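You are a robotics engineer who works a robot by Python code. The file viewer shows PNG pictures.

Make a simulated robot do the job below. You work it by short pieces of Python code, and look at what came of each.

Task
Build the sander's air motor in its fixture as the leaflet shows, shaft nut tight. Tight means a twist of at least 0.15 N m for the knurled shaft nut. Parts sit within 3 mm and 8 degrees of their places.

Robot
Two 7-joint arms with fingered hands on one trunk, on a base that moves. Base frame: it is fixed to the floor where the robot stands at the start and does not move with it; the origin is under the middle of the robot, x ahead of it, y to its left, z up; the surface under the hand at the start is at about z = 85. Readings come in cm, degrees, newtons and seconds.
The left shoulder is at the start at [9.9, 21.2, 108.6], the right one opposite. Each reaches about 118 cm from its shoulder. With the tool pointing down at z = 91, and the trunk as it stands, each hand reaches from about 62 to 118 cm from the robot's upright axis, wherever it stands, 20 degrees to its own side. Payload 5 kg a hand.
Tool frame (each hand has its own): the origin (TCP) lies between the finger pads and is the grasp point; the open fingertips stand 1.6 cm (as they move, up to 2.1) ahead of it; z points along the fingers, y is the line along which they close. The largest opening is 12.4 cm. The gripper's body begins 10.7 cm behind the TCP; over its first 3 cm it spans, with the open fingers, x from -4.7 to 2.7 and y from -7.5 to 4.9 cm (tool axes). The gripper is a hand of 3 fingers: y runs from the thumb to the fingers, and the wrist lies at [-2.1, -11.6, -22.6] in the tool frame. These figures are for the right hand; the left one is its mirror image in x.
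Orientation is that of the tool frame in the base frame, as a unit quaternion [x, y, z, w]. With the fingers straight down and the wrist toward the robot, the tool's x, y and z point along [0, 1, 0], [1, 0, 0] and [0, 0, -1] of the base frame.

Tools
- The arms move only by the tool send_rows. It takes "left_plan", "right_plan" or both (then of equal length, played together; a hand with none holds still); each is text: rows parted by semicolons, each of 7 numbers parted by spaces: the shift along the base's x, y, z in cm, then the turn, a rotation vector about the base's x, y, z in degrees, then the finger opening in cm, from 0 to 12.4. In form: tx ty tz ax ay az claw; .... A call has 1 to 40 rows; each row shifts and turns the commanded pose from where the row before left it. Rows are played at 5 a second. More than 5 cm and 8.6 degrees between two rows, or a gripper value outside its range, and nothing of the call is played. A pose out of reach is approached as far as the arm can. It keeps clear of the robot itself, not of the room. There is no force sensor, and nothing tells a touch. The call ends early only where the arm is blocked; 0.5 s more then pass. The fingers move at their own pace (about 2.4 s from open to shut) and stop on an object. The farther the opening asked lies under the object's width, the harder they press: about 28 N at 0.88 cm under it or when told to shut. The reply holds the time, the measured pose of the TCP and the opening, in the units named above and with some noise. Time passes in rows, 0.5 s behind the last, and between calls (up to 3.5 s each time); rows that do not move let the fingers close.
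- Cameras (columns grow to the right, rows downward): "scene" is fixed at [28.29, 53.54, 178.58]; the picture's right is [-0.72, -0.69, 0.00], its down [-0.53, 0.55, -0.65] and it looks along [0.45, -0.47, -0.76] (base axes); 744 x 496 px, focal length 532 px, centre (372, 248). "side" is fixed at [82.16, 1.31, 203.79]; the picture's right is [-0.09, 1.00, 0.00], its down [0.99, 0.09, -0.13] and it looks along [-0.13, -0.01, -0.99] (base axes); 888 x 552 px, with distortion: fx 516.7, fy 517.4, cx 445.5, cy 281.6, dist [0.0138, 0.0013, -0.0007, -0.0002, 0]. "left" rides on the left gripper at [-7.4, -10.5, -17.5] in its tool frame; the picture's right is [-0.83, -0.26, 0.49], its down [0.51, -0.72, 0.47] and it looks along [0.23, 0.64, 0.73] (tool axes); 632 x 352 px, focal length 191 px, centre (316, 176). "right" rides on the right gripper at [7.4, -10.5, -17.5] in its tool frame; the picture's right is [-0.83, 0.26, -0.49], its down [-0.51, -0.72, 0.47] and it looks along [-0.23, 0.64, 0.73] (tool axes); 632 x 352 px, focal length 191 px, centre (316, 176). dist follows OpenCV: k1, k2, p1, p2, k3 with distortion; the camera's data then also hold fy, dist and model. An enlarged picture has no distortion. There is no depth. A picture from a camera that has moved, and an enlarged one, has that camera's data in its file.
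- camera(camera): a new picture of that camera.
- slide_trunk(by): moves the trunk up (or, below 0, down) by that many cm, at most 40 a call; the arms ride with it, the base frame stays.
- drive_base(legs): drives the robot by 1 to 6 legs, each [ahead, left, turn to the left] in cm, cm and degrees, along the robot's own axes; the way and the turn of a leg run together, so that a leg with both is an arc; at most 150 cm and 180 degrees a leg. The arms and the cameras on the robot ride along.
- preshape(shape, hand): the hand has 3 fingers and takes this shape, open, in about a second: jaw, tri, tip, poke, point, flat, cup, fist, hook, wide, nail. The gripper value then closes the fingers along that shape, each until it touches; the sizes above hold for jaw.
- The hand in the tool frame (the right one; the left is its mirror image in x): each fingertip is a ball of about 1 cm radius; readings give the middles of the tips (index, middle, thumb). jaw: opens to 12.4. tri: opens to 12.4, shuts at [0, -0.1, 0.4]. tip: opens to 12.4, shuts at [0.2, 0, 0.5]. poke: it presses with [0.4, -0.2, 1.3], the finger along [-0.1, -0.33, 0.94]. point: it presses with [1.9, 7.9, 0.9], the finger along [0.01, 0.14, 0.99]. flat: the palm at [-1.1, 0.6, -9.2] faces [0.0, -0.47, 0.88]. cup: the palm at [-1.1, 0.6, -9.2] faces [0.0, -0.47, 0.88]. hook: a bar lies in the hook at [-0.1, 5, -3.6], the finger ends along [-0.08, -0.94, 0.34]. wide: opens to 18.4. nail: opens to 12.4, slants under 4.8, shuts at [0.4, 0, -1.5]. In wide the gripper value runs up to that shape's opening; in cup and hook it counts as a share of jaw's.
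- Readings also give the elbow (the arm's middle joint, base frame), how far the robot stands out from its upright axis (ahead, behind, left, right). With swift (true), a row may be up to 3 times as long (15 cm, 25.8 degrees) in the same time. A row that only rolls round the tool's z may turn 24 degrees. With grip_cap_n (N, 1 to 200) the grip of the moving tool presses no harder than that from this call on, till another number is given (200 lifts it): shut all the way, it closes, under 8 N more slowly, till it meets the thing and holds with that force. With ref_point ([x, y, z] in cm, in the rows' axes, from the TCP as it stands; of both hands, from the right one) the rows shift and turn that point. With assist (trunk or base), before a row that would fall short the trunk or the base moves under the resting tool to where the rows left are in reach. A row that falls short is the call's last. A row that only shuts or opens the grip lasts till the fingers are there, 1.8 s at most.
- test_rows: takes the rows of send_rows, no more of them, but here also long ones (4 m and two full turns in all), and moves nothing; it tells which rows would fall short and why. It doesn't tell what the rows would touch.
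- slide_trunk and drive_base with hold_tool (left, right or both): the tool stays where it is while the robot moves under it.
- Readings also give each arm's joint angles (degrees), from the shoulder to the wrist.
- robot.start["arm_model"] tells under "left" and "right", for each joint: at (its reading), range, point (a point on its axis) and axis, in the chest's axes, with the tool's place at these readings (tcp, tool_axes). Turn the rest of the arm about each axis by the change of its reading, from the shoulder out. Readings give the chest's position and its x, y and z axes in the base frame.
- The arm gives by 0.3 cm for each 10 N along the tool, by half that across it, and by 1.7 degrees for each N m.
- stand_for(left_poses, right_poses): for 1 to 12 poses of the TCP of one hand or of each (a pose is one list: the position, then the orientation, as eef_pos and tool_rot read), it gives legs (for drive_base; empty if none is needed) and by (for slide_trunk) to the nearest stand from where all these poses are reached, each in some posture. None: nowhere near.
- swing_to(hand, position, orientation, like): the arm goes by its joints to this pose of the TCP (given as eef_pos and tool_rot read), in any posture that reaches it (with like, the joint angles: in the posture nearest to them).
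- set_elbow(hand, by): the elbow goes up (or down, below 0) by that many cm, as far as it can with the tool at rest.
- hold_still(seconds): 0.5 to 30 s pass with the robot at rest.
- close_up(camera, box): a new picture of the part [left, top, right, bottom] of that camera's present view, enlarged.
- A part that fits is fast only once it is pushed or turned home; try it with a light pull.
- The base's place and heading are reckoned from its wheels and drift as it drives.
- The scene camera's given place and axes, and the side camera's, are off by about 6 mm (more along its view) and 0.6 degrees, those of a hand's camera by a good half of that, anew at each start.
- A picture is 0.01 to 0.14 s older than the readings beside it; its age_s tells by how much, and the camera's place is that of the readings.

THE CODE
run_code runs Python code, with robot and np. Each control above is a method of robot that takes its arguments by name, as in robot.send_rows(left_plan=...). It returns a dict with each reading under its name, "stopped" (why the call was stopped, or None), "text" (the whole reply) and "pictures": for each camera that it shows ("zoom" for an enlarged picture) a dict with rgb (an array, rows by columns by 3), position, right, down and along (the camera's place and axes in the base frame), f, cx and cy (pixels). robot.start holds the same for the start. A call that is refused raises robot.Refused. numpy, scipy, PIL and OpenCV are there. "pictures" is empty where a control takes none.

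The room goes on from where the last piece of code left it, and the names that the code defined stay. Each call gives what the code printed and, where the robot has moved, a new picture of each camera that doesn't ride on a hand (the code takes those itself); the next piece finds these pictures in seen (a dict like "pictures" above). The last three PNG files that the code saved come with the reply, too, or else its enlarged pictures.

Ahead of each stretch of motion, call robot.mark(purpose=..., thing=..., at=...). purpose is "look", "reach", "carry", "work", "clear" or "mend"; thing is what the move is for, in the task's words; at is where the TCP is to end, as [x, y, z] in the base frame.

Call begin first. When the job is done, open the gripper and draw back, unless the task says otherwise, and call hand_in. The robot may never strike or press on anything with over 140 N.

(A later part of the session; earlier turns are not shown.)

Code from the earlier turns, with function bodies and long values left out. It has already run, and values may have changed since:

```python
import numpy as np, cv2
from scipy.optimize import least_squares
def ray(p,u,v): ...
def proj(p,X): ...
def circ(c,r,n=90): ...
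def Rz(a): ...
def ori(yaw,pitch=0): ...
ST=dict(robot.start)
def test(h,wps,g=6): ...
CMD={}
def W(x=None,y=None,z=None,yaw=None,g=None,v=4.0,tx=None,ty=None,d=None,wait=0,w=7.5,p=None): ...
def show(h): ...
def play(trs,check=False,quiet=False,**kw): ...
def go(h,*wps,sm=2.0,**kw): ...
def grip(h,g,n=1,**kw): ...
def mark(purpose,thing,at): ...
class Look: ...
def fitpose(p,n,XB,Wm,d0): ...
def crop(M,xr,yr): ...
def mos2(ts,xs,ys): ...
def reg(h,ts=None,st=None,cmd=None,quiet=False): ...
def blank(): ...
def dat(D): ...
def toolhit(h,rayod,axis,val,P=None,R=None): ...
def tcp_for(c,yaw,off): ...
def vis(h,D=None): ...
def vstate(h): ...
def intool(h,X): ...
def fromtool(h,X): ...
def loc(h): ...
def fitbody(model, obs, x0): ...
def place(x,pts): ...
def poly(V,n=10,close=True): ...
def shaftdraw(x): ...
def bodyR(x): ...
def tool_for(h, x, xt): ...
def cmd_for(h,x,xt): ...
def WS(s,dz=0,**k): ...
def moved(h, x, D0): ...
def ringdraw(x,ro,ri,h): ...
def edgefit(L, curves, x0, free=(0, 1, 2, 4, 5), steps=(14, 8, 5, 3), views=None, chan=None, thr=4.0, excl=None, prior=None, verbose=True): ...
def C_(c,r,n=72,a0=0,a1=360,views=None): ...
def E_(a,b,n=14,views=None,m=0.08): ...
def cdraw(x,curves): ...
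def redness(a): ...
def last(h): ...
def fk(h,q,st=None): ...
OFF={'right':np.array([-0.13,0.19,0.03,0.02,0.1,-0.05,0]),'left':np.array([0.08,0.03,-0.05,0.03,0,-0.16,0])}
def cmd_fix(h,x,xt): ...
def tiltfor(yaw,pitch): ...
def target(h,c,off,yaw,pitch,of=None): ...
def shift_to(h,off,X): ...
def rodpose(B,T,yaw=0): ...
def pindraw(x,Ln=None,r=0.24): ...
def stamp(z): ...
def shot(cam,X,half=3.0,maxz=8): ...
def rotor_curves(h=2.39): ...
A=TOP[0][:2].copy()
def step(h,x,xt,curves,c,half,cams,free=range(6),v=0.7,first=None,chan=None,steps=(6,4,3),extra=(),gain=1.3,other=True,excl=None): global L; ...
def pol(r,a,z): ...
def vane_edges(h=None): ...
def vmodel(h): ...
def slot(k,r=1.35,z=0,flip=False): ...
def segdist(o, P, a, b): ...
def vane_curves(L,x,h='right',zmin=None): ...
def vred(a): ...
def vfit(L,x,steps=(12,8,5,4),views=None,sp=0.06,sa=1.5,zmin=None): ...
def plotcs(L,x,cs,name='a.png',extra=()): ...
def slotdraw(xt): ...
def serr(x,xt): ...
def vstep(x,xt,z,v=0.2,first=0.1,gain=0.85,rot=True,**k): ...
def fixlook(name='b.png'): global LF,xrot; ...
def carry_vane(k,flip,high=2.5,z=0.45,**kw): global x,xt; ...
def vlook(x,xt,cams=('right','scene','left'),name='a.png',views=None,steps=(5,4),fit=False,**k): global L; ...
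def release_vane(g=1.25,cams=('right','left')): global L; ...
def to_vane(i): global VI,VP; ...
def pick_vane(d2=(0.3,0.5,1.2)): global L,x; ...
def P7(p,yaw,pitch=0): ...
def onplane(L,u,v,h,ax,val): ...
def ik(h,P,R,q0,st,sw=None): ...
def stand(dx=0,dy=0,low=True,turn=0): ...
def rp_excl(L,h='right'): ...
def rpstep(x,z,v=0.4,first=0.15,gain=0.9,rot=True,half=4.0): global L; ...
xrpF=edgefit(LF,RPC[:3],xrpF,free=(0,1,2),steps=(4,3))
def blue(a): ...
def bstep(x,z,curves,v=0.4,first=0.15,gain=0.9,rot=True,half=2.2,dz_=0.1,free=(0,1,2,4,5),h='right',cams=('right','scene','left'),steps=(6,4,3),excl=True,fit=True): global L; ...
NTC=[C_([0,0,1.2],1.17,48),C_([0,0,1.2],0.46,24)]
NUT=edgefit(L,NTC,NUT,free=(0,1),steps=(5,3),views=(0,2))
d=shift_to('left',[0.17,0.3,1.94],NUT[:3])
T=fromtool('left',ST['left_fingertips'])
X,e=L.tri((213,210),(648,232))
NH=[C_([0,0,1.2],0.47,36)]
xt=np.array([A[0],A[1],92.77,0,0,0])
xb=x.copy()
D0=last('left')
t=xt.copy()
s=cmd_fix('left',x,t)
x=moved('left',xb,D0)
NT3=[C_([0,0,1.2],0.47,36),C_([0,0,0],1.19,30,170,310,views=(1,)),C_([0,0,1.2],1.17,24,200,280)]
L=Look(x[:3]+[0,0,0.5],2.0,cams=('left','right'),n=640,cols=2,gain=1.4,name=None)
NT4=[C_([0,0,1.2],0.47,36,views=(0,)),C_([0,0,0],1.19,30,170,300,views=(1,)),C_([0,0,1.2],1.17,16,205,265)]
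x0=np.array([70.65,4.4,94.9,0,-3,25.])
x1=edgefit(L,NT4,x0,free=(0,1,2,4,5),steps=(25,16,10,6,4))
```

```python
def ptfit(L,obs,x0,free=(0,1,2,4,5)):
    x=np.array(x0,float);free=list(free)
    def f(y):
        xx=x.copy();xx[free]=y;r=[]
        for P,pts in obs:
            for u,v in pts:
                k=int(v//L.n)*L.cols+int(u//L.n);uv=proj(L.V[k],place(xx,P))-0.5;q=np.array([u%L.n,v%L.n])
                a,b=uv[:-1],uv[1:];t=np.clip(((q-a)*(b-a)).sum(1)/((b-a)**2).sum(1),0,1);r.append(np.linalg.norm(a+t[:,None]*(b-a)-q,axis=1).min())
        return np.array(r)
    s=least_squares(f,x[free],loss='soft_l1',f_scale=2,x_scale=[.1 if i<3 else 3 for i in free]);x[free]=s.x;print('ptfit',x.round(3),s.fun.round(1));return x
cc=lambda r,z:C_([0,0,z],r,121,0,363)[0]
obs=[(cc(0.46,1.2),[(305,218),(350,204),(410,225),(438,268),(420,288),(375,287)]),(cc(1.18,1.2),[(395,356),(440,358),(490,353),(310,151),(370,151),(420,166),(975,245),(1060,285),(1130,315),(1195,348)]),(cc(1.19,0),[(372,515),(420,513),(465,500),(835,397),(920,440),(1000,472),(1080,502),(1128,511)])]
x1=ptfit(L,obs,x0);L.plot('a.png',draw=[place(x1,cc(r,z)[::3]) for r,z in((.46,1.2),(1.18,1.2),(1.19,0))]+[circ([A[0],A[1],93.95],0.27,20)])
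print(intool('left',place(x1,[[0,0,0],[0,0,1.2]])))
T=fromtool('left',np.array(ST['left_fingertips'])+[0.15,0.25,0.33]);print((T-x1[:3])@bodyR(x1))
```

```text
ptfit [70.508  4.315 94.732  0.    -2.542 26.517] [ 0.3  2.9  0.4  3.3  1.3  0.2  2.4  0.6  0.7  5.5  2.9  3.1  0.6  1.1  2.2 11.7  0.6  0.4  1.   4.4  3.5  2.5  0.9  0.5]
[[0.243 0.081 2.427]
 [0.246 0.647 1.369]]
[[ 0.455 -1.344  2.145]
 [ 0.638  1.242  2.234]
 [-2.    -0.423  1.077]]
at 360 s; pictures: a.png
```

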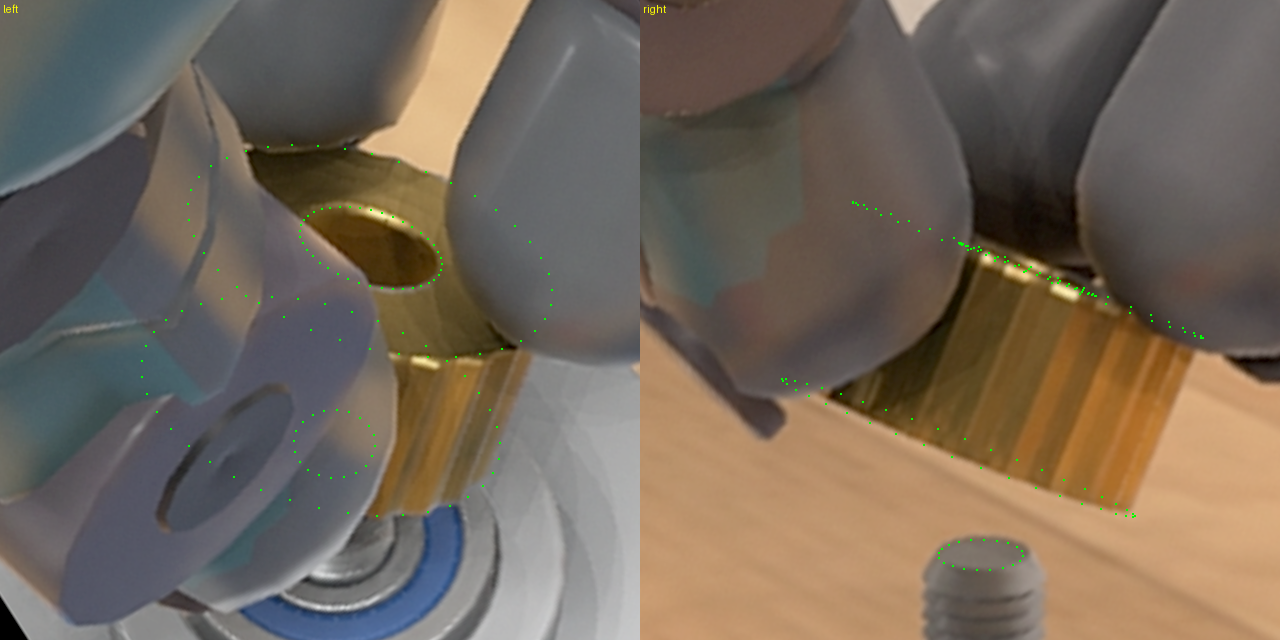

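```python
x=x1.copy();xb=x.copy();D0=last('left');t=np.array([A[0],A[1],94.5,0,0,0]);s=cmd_for('left',x,t);print(s,CMD['left'])
c=CMD['left'];m=(c+s)/2;m[2]+=0.2
go('left',WS(m,v=0.5,w=5),WS(s,v=0.5,w=5),sm=2,check=True)
loc('left');reg('right',quiet=True);x=moved('left',xb,D0);print('pred',x,ST['left_elbow'],ST['left_joint angles'])
L=Look(x[:3]+[0,0,0.3],2.0,cams=('left','right'),n=640,cols=2,gain=1.4,name=None)
ndraw=lambda x:[place(x,cc(r,z)[::3]) for r,z in((.46,1.2),(1.18,1.2),(1.19,0))]+[circ([A[0],A[1],93.95],0.27,20)]
L.plot('a.png',draw=ndraw(x))
```

```text
[ 69.683   4.181  97.141   4.724   2.71  -27.924   0.   ] [70.547  4.219 97.696  4.745  0.172 -1.407  0.   ]
left t 361.6 meas [ 69.53   4.28  96.65   4.93   2.67 -27.9    1.11] err [-0.15  0.1  -0.49  0.2  -0.04  0.03] tips [[-1.28, 1.14, 0.36], [1.28, 1.54, 0.48], [-0.15, -1.45, 0.19]]
left n 108 vis [ 69.46   4.01  96.52   4.93   2.82 -27.88] vis-cmd [-0.22 -0.17 -0.62  0.21  0.11  0.04] vis-read [-0.07 -0.27 -0.13  0.01  0.14  0.01]
pred [70.65   4.371 94.419  0.01   0.24   0.129] [46.59, 48.52, 105.73] [107.1, 38.7, -80.5, 132.6, 15.0, -99.9, 85.5]
at 362 s; pictures: scene, side, a.png
```

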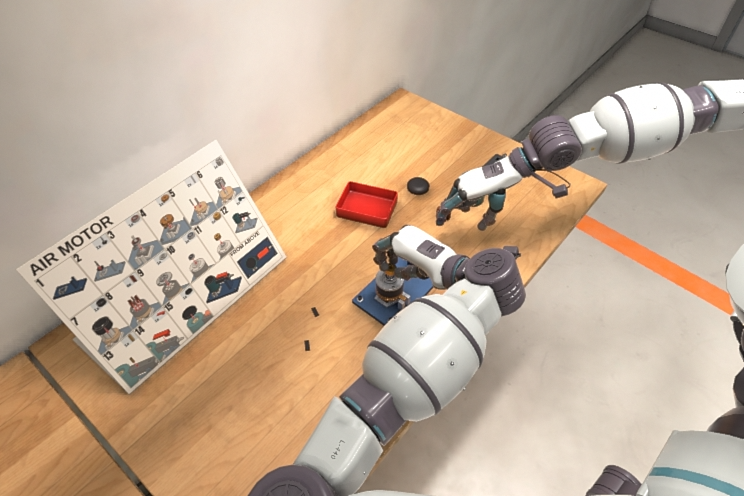

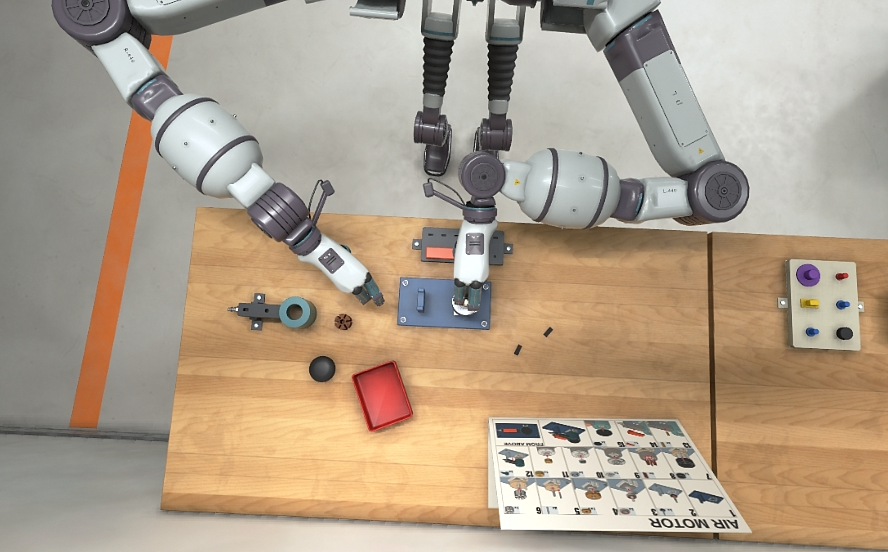

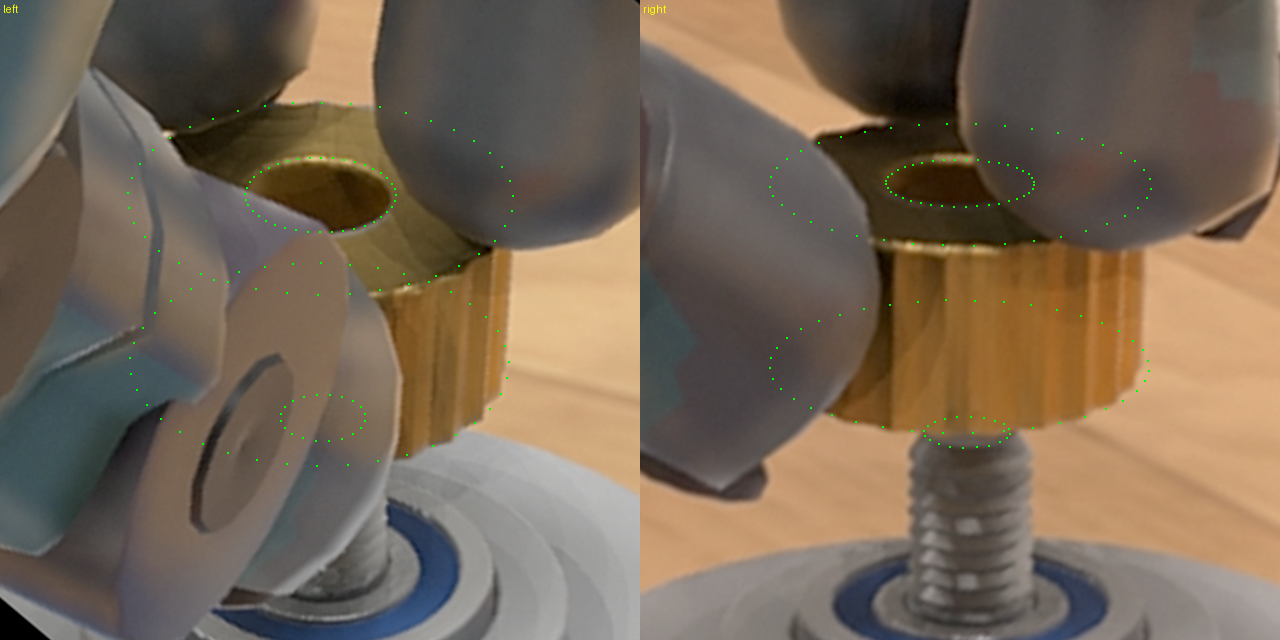

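```python
L=Look(x[:3]+[0,0,0.0],2.0,cams=('left','right','scene'),n=520,cols=3,gain=1.4,name=None)
NT5=[C_([0,0,1.2],0.47,36,views=(0,)),C_([0,0,1.2],0.47,12,60,240,views=(1,)),C_([0,0,0],1.18,24,215,320,views=(1,)),C_([0,0,0],1.18,12,235,300,views=(0,)),C_([0,0,1.2],1.16,12,225,265,views=(0,1)),E_(pol(1.19,333,0.1),pol(1.19,333,0.7),8,views=(1,)),E_(pol(1.19,300,0.1),pol(1.19,300,0.8),8,views=(0,))]
x2=edgefit(L,NT5,x,free=(0,1,2,4,5),steps=(7,5,4));L.plot('a.png',draw=ndraw(x2)+[circ([70.732,4.378,92.77],1.1,40)])
```

```text
fit [70.575  4.356 94.423  0.01   0.59   1.397] inliers {0: '25/26', 1: '23/23'}
at 362 s; pictures: a.png
```

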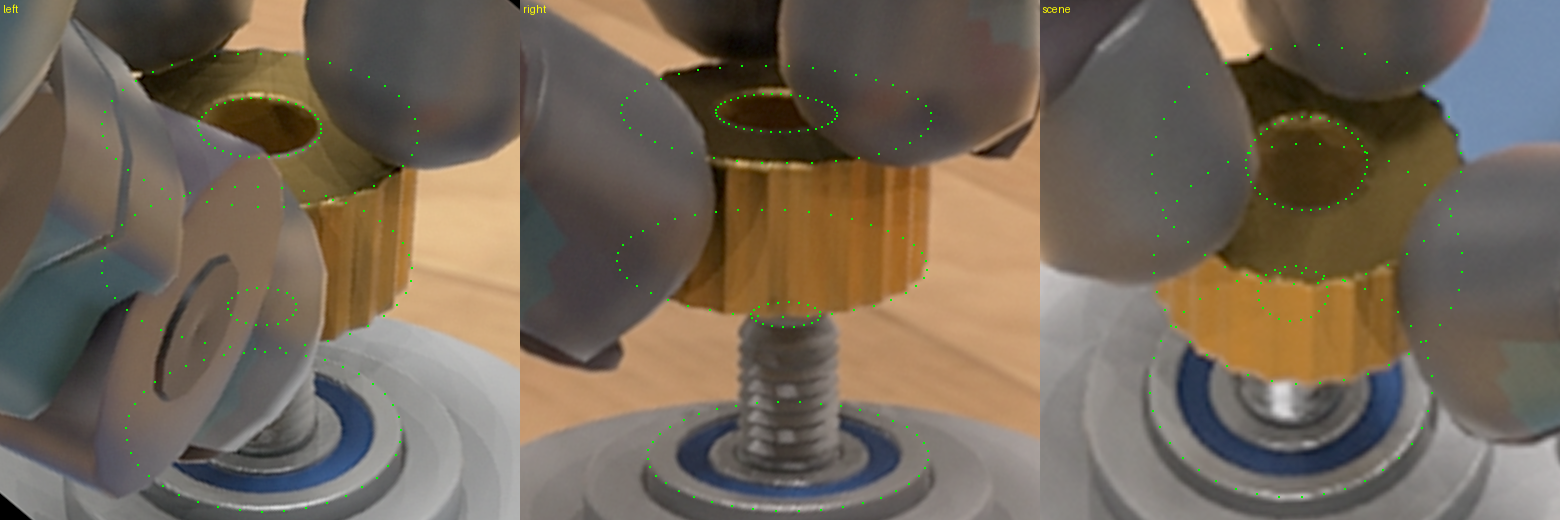

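```python
xt=np.array([70.715,4.38,92.77,0,0,0])
NT6=NT5+[C_([0,0,1.2],0.47,24,120,400,views=(2,)),C_([0,0,0],1.18,20,80,175,views=(2,))]
x=bstep(x2,93.75,NT6,h='left',cams=('left','right','scene'),first=0.25,v=0.2,gain=0.9,half=2.0,dz_=0.3,excl=False,steps=(7,5,4));L.plot('a.png',draw=ndraw(x));show('left')
```

```text
left n 102 vis [ 69.48   4.08  95.74   5.15   2.3  -29.19] vis-cmd [-0.27 -0.14 -0.7   0.24  0.12  0.12] vis-read [ 0.07 -0.27 -0.32  0.04  0.17  0.06]
pred [70.641  4.408 93.666  0.04  -0.005  0.08 ]
fit [70.673  4.397 93.685  0.04  -0.322 -1.144] inliers {0: '20/22', 1: '14/18', 2: '10/12'}
err [-0.042  0.017  0.915  0.04  -0.322 -1.144]
left t 363.2 meas [ 69.41   4.35  96.06   5.11   2.13 -29.26   1.05] err [-0.35  0.13 -0.38  0.2  -0.06  0.06] tips [[-1.28, 1.14, 0.36], [1.28, 1.54, 0.48], [-0.19, -1.27, 0.15]]
at 363 s; pictures: scene, side, a.png
```

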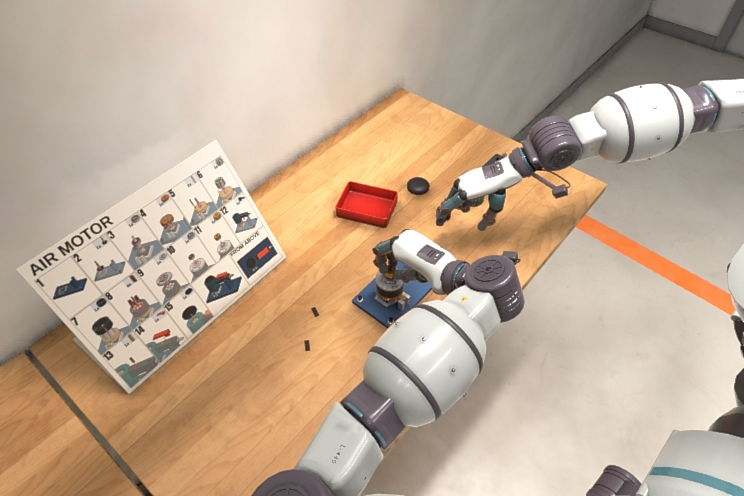

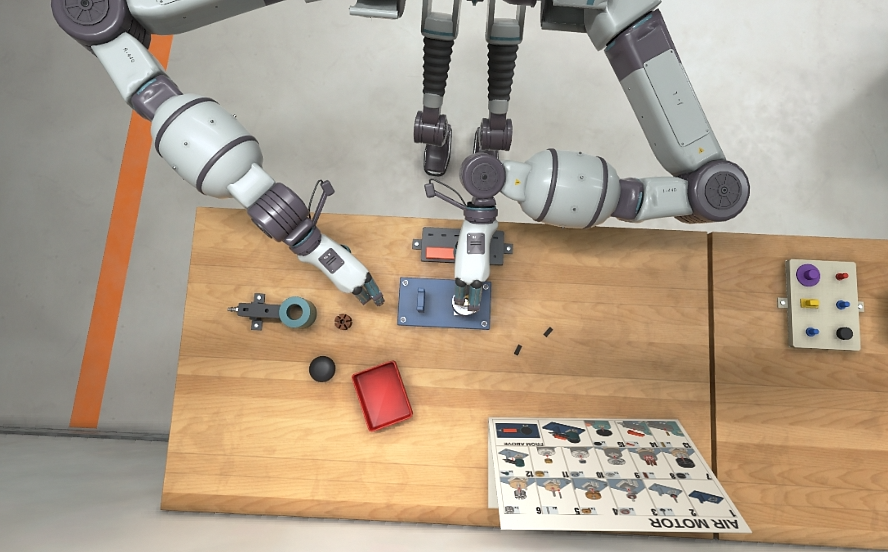

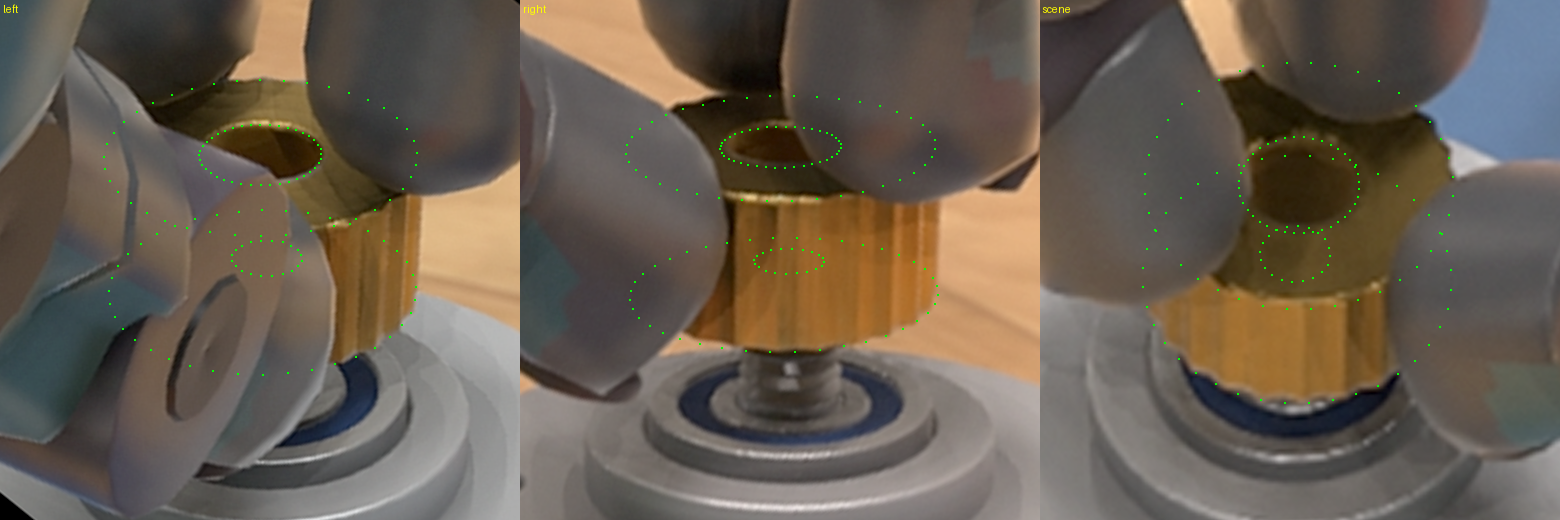

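```python
x=bstep(x,93.28,NT6,h='left',cams=('left','right','scene'),first=0.05,v=0.15,gain=0.8,rot=False,half=2.0,dz_=0.5,excl=False,steps=(12,8,5,4));L.plot('a.png',draw=ndraw(x));show('left')
```

```text
left n 101 vis [ 69.53   4.06  95.4    5.18   2.29 -29.21] vis-cmd [-0.27 -0.15 -0.64  0.27  0.11  0.1 ] vis-read [-0.01 -0.4  -0.28 -0.02  0.05  0.14]
pred [70.716  4.375 93.344  0.065 -0.346 -1.162]
fit [70.708  4.354 93.336  0.065 -0.968  0.71 ] inliers {0: '22/25', 1: '17/19', 2: '6/7'}
err [-0.007 -0.026  0.566  0.065 -0.968  0.71 ]
left t 364.2 meas [ 69.54   4.46  95.68   5.2    2.23 -29.35   1.04] err [-0.25  0.25 -0.36  0.29  0.05 -0.03] tips [[-1.28, 1.14, 0.36], [1.28, 1.54, 0.48], [-0.19, -1.27, 0.15]]
at 364 s; pictures: scene, side, a.png
```

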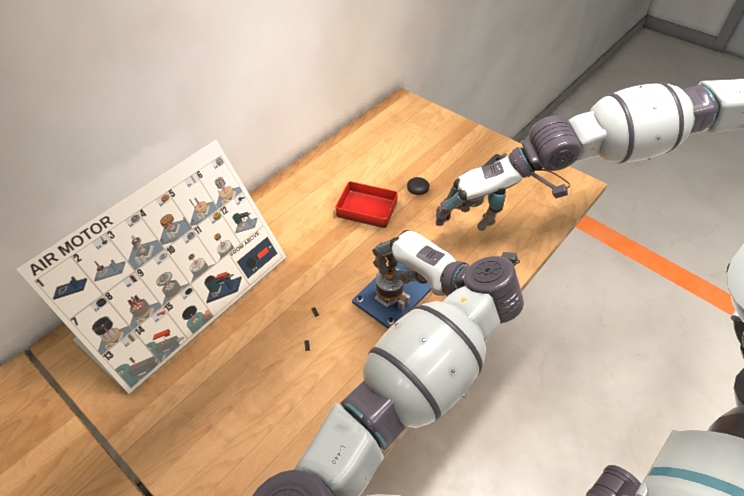

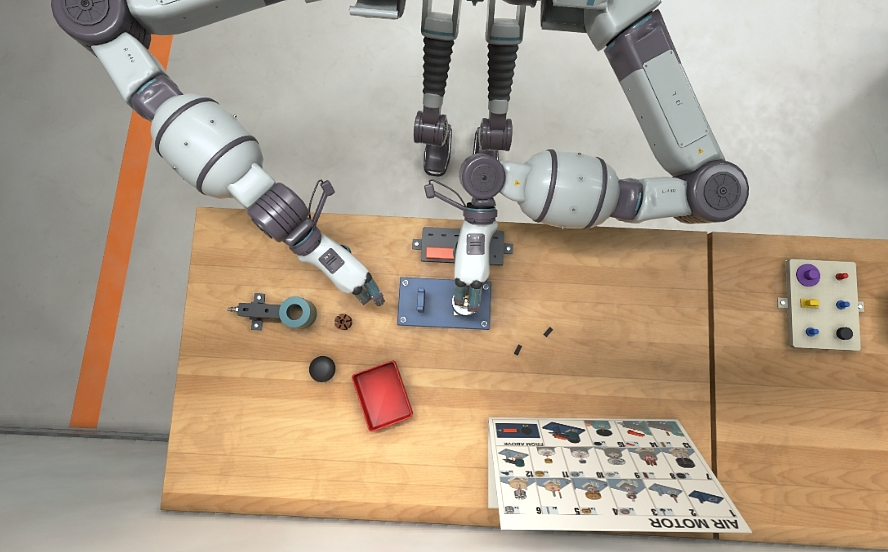

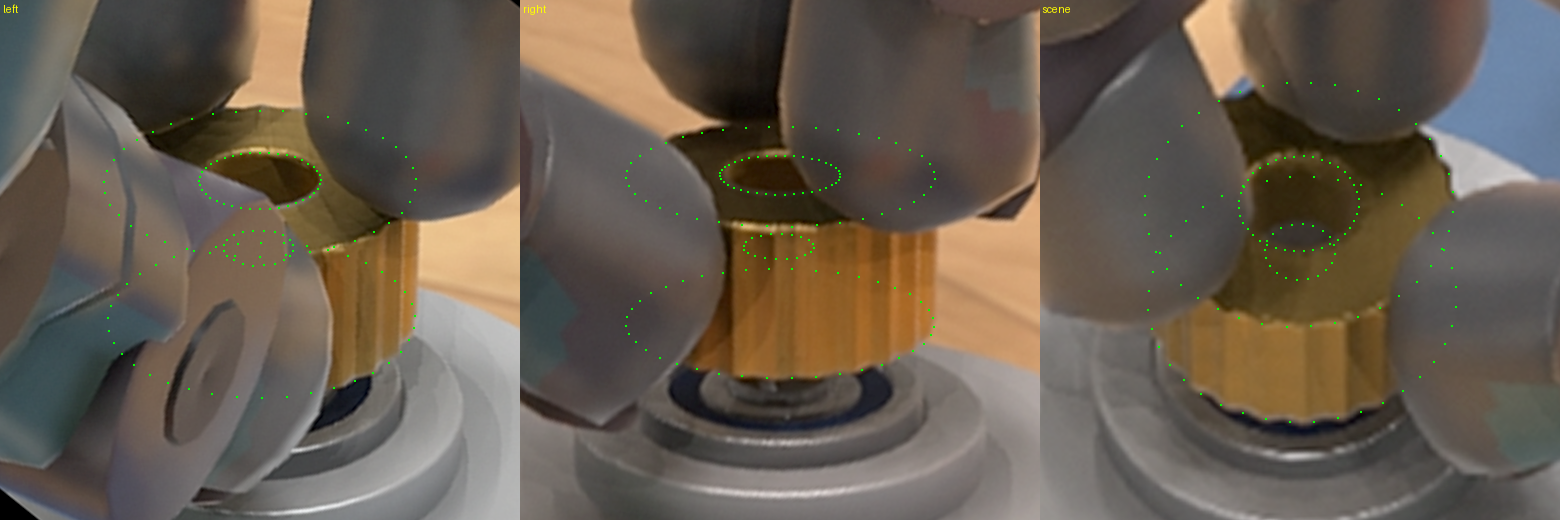

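```python
mark('reach','shaft nut',[A[0],A[1],94.6])
grip('left',3.3,n=3,grip_cap_n=200)
loc('left');reg('right',quiet=True)
L=Look([A[0],A[1],93.5],2.0,cams=('left','right','scene'),n=520,cols=3,gain=1.4,name=None)
x0=x.copy();x0[2]=93.1;L.plot('a.png',draw=ndraw(x))
```

```text
left t 365.8 meas [ 69.5    4.45  95.64   5.11   2.13 -29.26   3.19] err [-0.29  0.24 -0.4   0.2  -0.06  0.06] tips [[-1.2, 2.63, 0.51], [1.35, 2.6, 0.48], [0.0, -2.76, 0.4]]
left n 97 vis [ 69.49   4.05  95.36   5.14   2.29 -29.2 ] vis-cmd [-0.3  -0.16 -0.68  0.24  0.11  0.12] vis-read [-0.01 -0.4  -0.28  0.03  0.17  0.06]
at 366 s; pictures: scene, side, a.png
```

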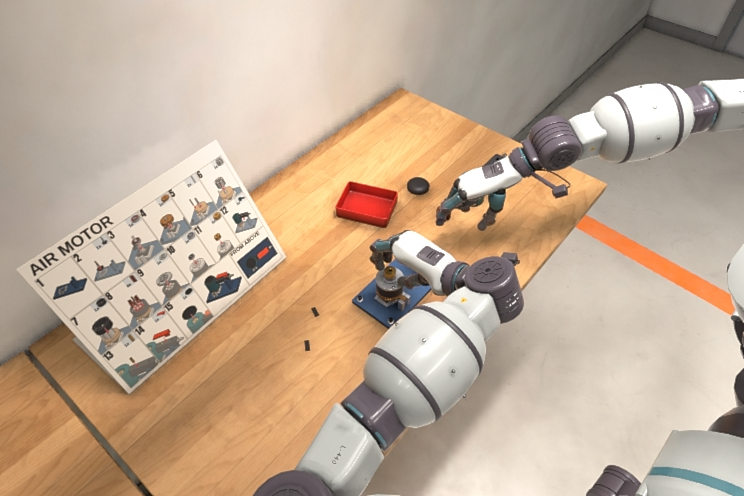

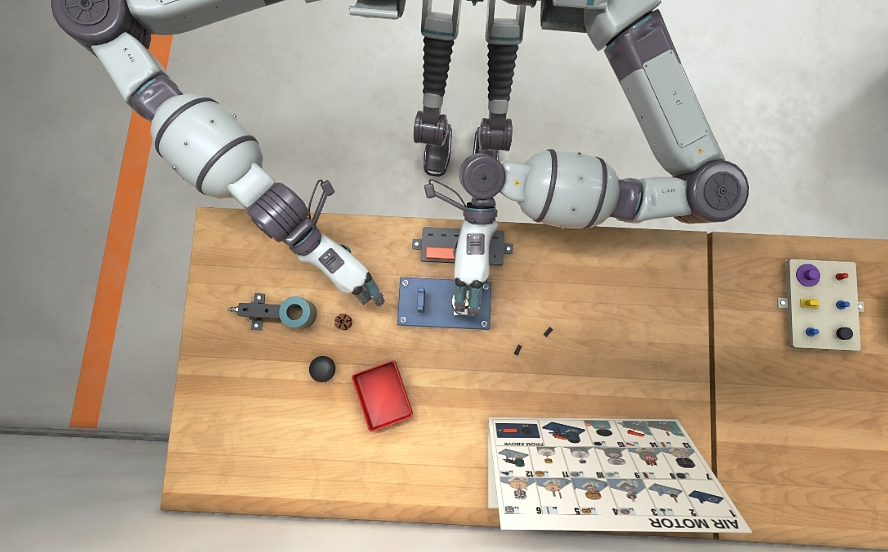

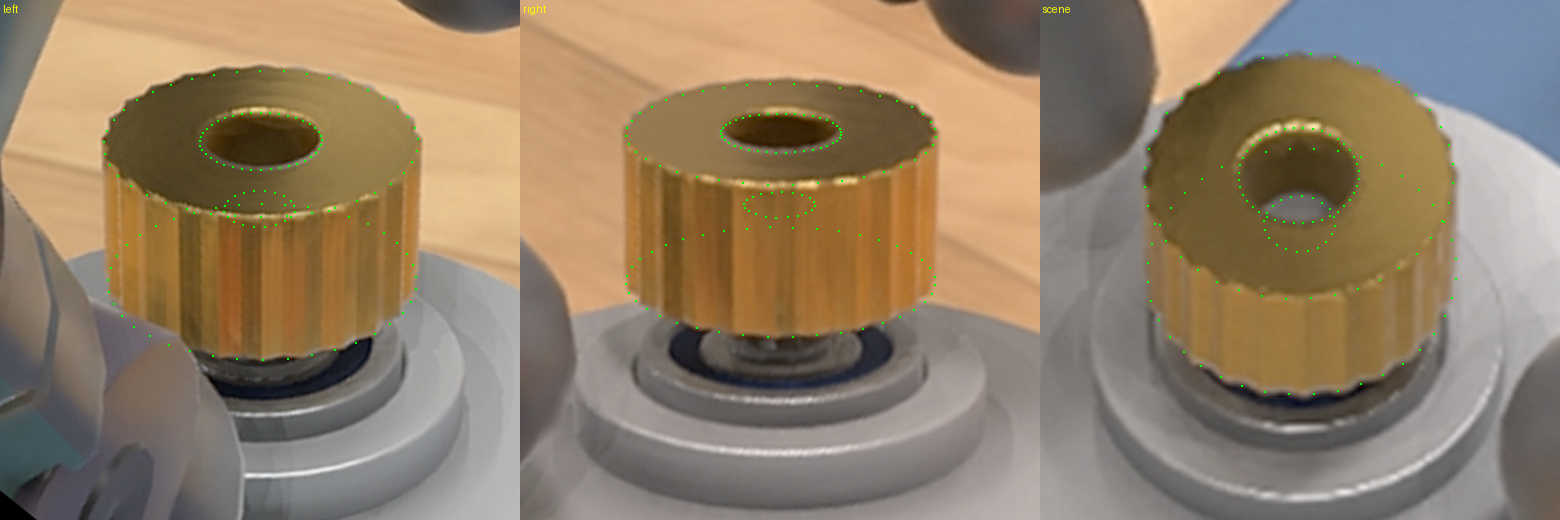

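```python
NC=np.array([0.27,0.15,1.63]);NZ=93.35
def nutcmd(yaw,nz,of,g): 
    s=target('left',[70.712,4.378,nz],NC,yaw,-0.5,np.r_[of,0.2,0,0,0]);s[6]=g;return s
of0=np.array([-0.16,-0.16,-0.58])
w=[WS(nutcmd(25,NZ+0.35,of0,3.8)+np.r_[-0.3,0,0,0,tiltfor(25,-14)['tx'],tiltfor(25,-14)['ty'],0],g=3.8,w=8)]+[WS(nutcmd(y,NZ+dz,of0,3.8),w=8) for y,dz in((50,0.15),(65,0.05),(80,0))]
go('left',*w,check=True)
v=loc('left');reg('right',quiet=True);print(ST['left_elbow'],ST['left_joint angles'],intool('left',[70.712,4.378,NZ]))
OFY={80:(v-CMD['left'])[:3]}
L=Look([A[0],A[1],93.8],3.6,cams=('left','right','side'),n=520,cols=3,gain=1.4,draw=ndraw(np.r_[70.712,4.378,NZ,0,0,0]))
```

```text
left t 368.9 meas [70.95  4.37 95.2  80.13  0.81  0.05  3.71] err [-0.16  0.04 -0.36  0.33  0.32  0.13] tips [[-1.22, 2.87, 0.45], [1.38, 2.83, 0.48], [-0.03, -3.01, 0.33]]
left n 154 vis [71.3   4.25 95.06 80.21  0.76 -0.04] vis-cmd [ 0.19 -0.08 -0.49  0.41  0.27  0.05] vis-read [ 0.35 -0.12 -0.14  0.08 -0.05 -0.09]
[53.75, 34.91, 124.78] [133.0, 20.5, -102.4, 99.7, 83.8, -114.8, 155.3] [0.602 0.008 1.715]
at 369 s; pictures: scene, side, a.png
```

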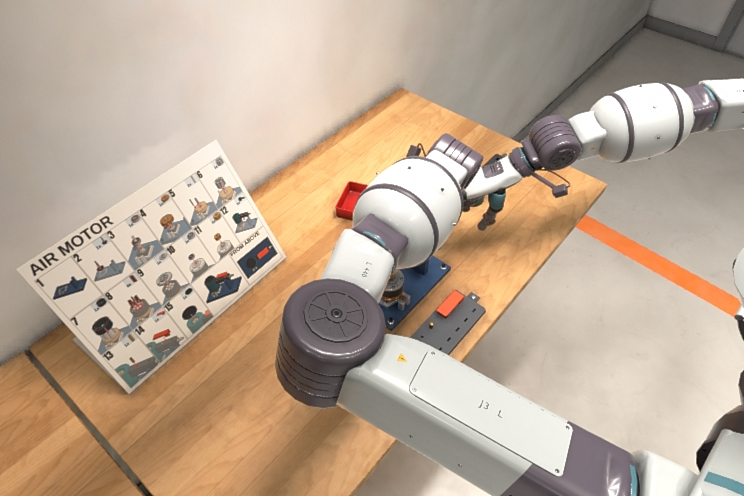

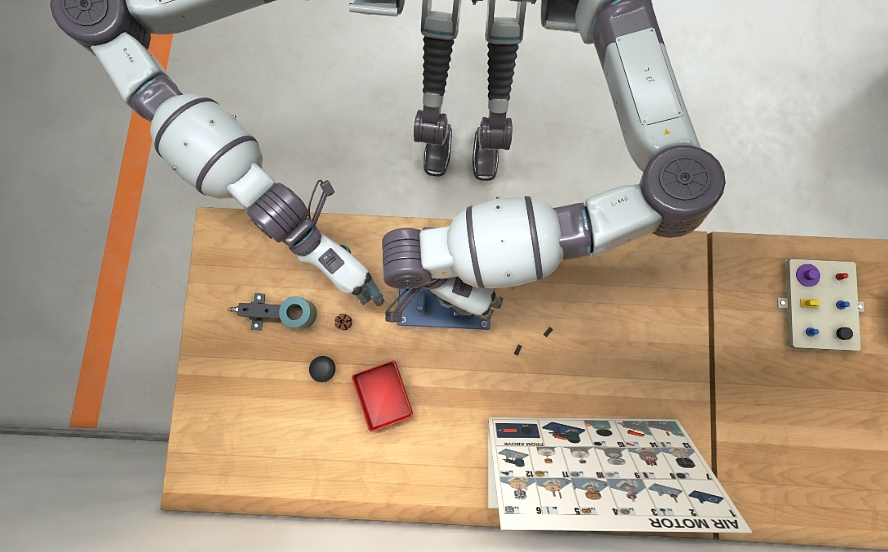

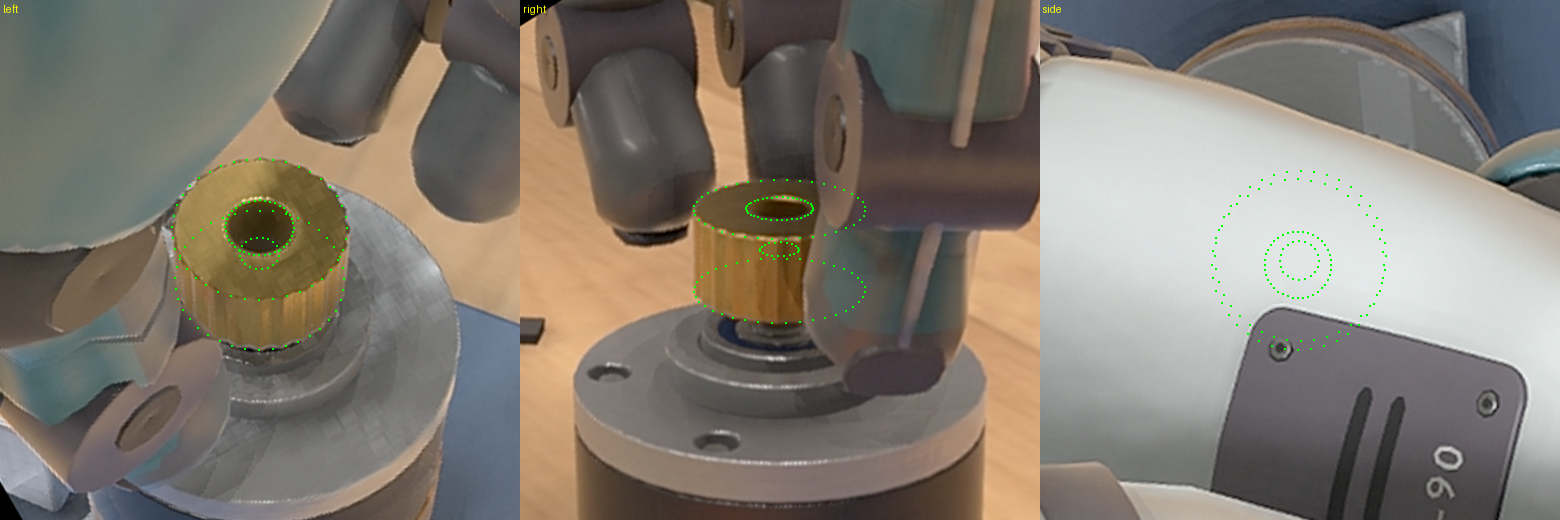

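```python
OFY={80:np.array([0.19,-0.08,-0.49]),5:np.array([-0.16,-0.16,-0.54]),-100:np.array([-0.15,0.27,-0.62])}
def ofy(y):
    b=lambda a:Rz(a)@np.array([-0.25,-0.15,0]);ks=sorted(OFY);C=np.array([OFY[k]-b(k) for k in ks])
    return np.array([np.interp(y,ks,C[:,i]) for i in range(3)])+b(y)
def ease(n,r=2):
    v=np.minimum(np.minimum(np.arange(1,n+1),np.arange(n,0,-1))/(r+1),1);return np.cumsum(v)/v.sum()
def arc(y0,y1,z0,z1,g,rate=8.4):
    n=int(np.ceil(abs(y1-y0)/rate))+2;return np.array([nutcmd(y0+u*(y1-y0),z0+u*(z1-z0),ofy(y0+u*(y1-y0)),g) for u in ease(n)])
def nutlook(z,name='a.png',fit=True):
    global L
    v=loc('left');reg('right',quiet=True);print('axis in tool',intool('left',[70.712,4.378,z]).round(2),ST['left_elbow'],ST['left_joint angles'],ST['left_gripper_width'],ST['left_fingertips'])
    L=Look([A[0],A[1],93.4],2.2,cams=('left','right','scene'),n=520,cols=3,gain=1.4,name=name,draw=ndraw(np.r_[70.712,4.378,z,0,0,0]));return v
s=nutcmd(80,NZ,ofy(80),2.6);mark('work','shaft nut',s)
go('left',WS(s,g=2.6,v=0.4),sm=1,quiet=True,grip_cap_n=10)
grip('left',0,n=2,grip_cap_n=10)
play({'left':arc(80,-100,NZ,NZ-0.1,0)},check=True)
v=nutlook(NZ)
```

```text
left t 371.2 meas [70.46  4.44 94.99 80.13  0.69 -0.06  1.66] err [-0.3   0.19 -0.48  0.33  0.19  0.03] tips [[-1.26, 1.49, 0.5], [1.26, 1.56, 0.55], [0.04, -2.12, 0.27]]
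left t 376.5 meas [ 70.38   4.21  95.04 -99.76  -0.9    0.19   1.26] err [-0.24 -0.11 -0.46  0.44 -0.41  0.11] tips [[-1.25, 1.38, 0.45], [1.25, 1.48, 0.45], [0.04, -2.07, 0.37]]
left n 74 vis [ 70.46   4.52  94.91 -99.77  -0.96   0.13] vis-cmd [-0.17  0.21 -0.59  0.43 -0.47  0.04] vis-read [ 0.08  0.31 -0.13 -0.01 -0.06 -0.07]
axis in tool [0.28 0.07 1.56] [46.37, 49.97, 121.12] [129.7, 40.8, -99.2, 97.0, 125.0, -59.6, -53.9] 1.26 [[-1.25, 1.38, 0.45], [1.25, 1.48, 0.45], [0.04, -2.07, 0.37]]
at 376 s; pictures: scene, side, a.png
```

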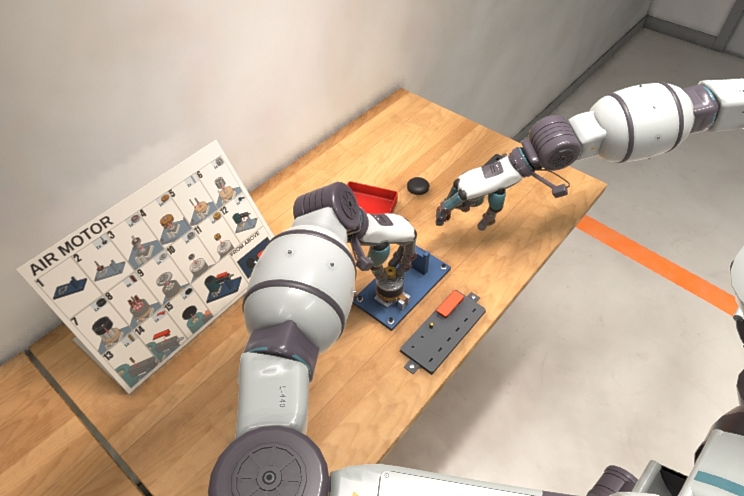

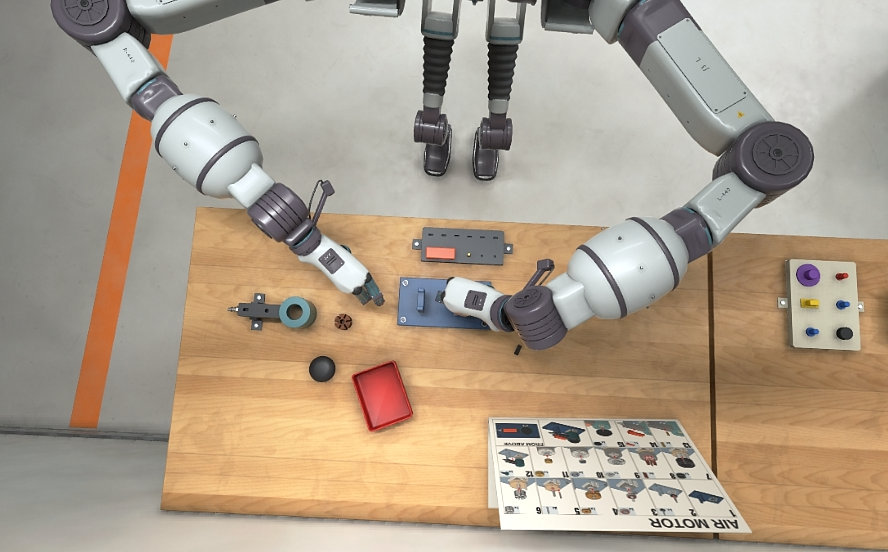

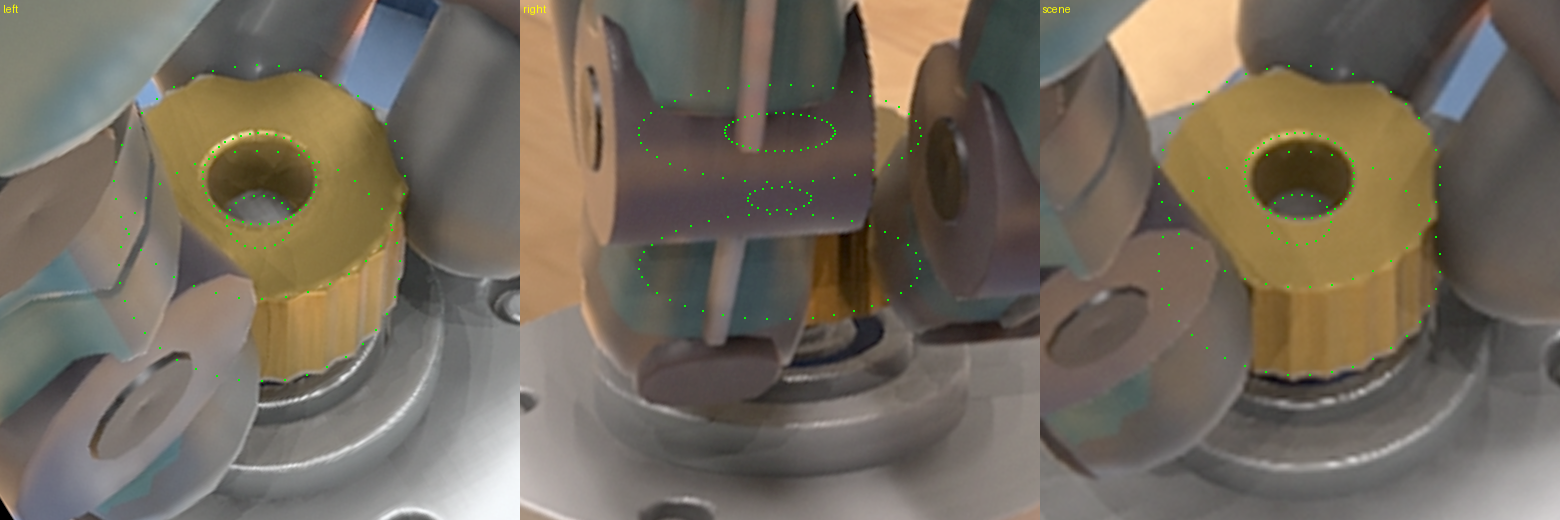

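```python
OFY[-100]=(v-CMD['left'])[:3]
NT7=[C_([0,0,1.2],0.47,36,views=(0,)),C_([0,0,1.2],1.17,48,views=(0,)),C_([0,0,1.2],0.47,24,views=(1,)),C_([0,0,1.2],1.17,36,views=(1,)),C_([0,0,0],1.18,30,165,250,views=(1,))]
def back(y0,y1,z,g=3.6,rate=15):
    grip('left',g,n=1,quiet=True,grip_cap_n=200)
    play({'left':arc(y0,y1,z,z,g,rate)},quiet=True,swift=True)
def nutz(z):
    v=nutlook(z,name=None);X=edgefit(L,NT7,np.r_[70.712,4.378,z,0,0,0],free=(0,1,2),steps=(8,5,3),excl=tri_excl(L))
    B=edgefit(L,[C_([0,0,0.587],2.9,60,150,330,views=(1,)),C_([0,0,1.087],1.6,30,170,300,views=(1,))],xrpF,free=(2,),steps=(6,4,3),verbose=False)
    L.plot('a.png',draw=ndraw(X)+[circ(B[:3]+[0,0,1.087],1.6,40)]);print('nut z',X[2].round(3),'plate z',B[2].round(3),'gap',(X[2]-B[2]-1.3).round(3));return v,X
def tri_excl(L,h='left'):
    F=np.array(ST[h+'_fingertips'])+[0.15,0.25,0.33];caps=[(fromtool(h,F[0]),fromtool(h,F[0]+[0,1.5,-4]),1.25),(fromtool(h,F[1]),fromtool(h,F[1]+[0,1.5,-4]),1.25),(fromtool(h,F[2]),fromtool(h,F[2]+[0,-1.5,-3]),1.35),(fromtool(h,[0,-4.5,-4]),fromtool(h,[0.3,-4.5,-9]),2.1)]
    def f(k,u,v):
        o,d=ray(L.V[k],u,v);P=(o+d*np.linalg.norm(L.c-o))[None]
        return any(segdist(o,P,a,b)[0]<r for a,b,r in caps)
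    return f
mark('reach','shaft nut',CMD['left'])
back(-100,70,NZ-0.07)
v,X=nutz(NZ-0.05)
```

```text
left n 151 vis [70.94  4.17 94.69 70.21  0.73 -0.38] vis-cmd [ 0.17 -0.08 -0.71  0.41  0.26 -0.21] vis-read [ 0.3  -0.26 -0.14  0.02 -0.02 -0.02]
axis in tool [0.29 0.1  1.39] [52.35, 34.16, 131.08] [142.3, 19.4, -113.4, 103.9, 85.9, -102.8, 149.1] 3.41 [[-1.31, 2.7, 0.53], [1.24, 2.79, 0.54], [0.03, -2.87, 0.47]]
fit [70.717  4.342 93.301  0.     0.     0.   ] inliers {0: '17/17', 1: '10/10'}
nut z 93.301 plate z 91.457 gap 0.544
at 381 s; pictures: scene, side, a.png
```

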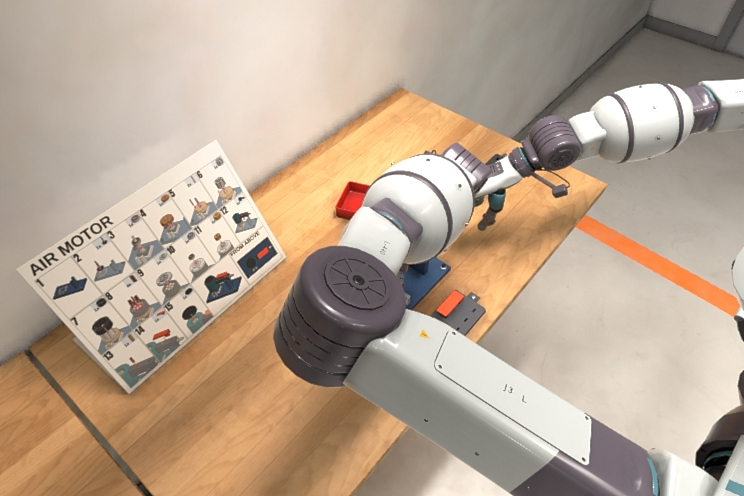

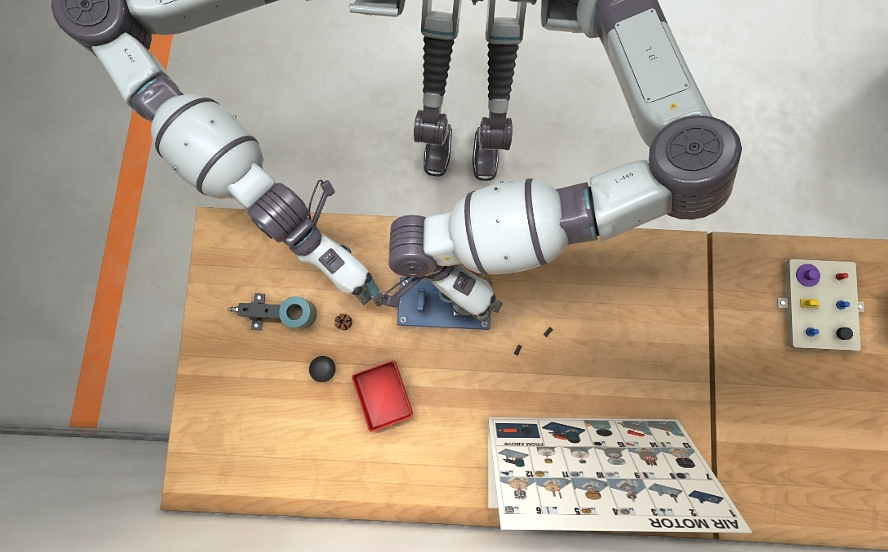

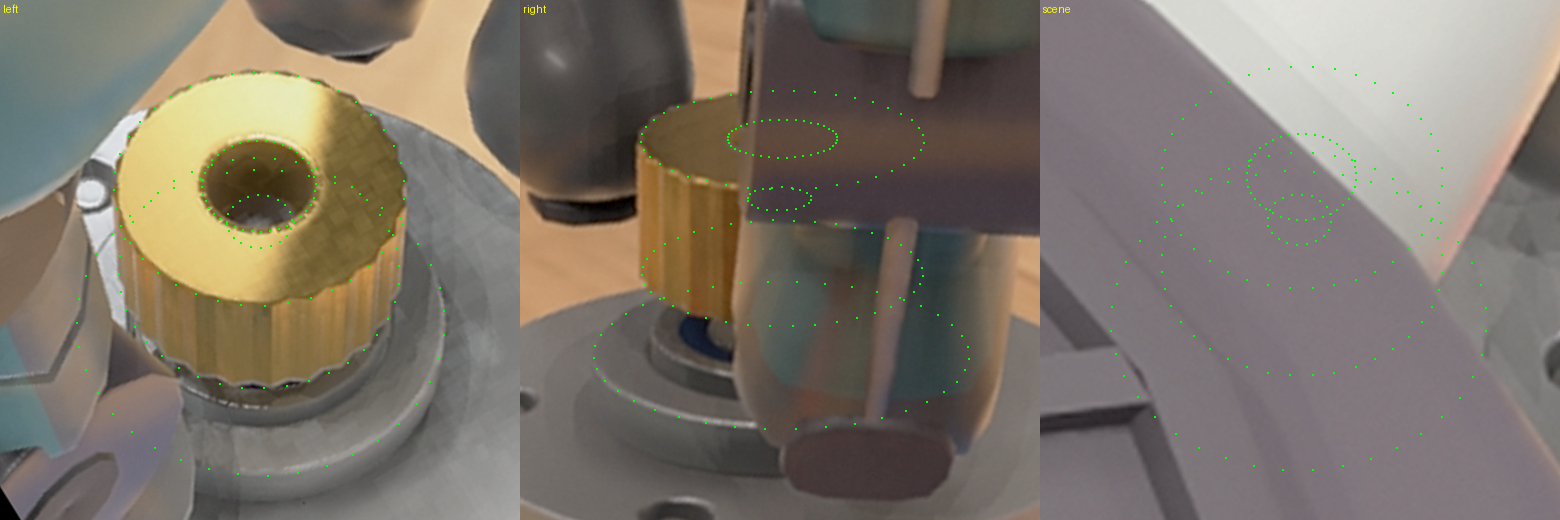

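```python
NZ=93.30;PIT=0.125
OFY={70:np.array([0.17,-0.08,-0.66]),5:np.array([-0.16,-0.16,-0.6]),-100:np.array([-0.17,0.21,-0.62])}
def stroke(y0,y1,cap=10,rate=11.5):
    global NZ
    mark('work','shaft nut',CMD['left'])
    grip('left',0,n=1,grip_cap_n=cap,quiet=True)
    z1=max(NZ-PIT*(y0-y1)/360,92.77);play({'left':arc(y0,y1,NZ,z1,0,rate)},quiet=True,check=True,swift=True);NZ=z1
stroke(70,-135)
v=nutlook(NZ);print((v-CMD['left'])[:3],ofy(-135))
```

```text
left n 64 vis [  70.61    4.91   94.8  -134.96   -0.73    0.6 ] vis-cmd [-0.02  0.45 -0.68  0.24 -0.38  0.24] vis-read [ 0.18  0.23 -0.08  0.07  0.09 -0.12]
axis in tool [0.45 0.28 1.57] [50.35, 44.13, 119.79] [126.4, 32.7, -95.7, 85.1, 131.9, -83.3, -86.4] 1.14 [[-1.32, 1.27, 0.34], [1.27, 1.61, 0.46], [-0.01, -2.02, 0.35]]
[-0.024  0.448 -0.679] [ 0.005  0.221 -0.62 ]
at 387 s; pictures: scene, side, a.png
```

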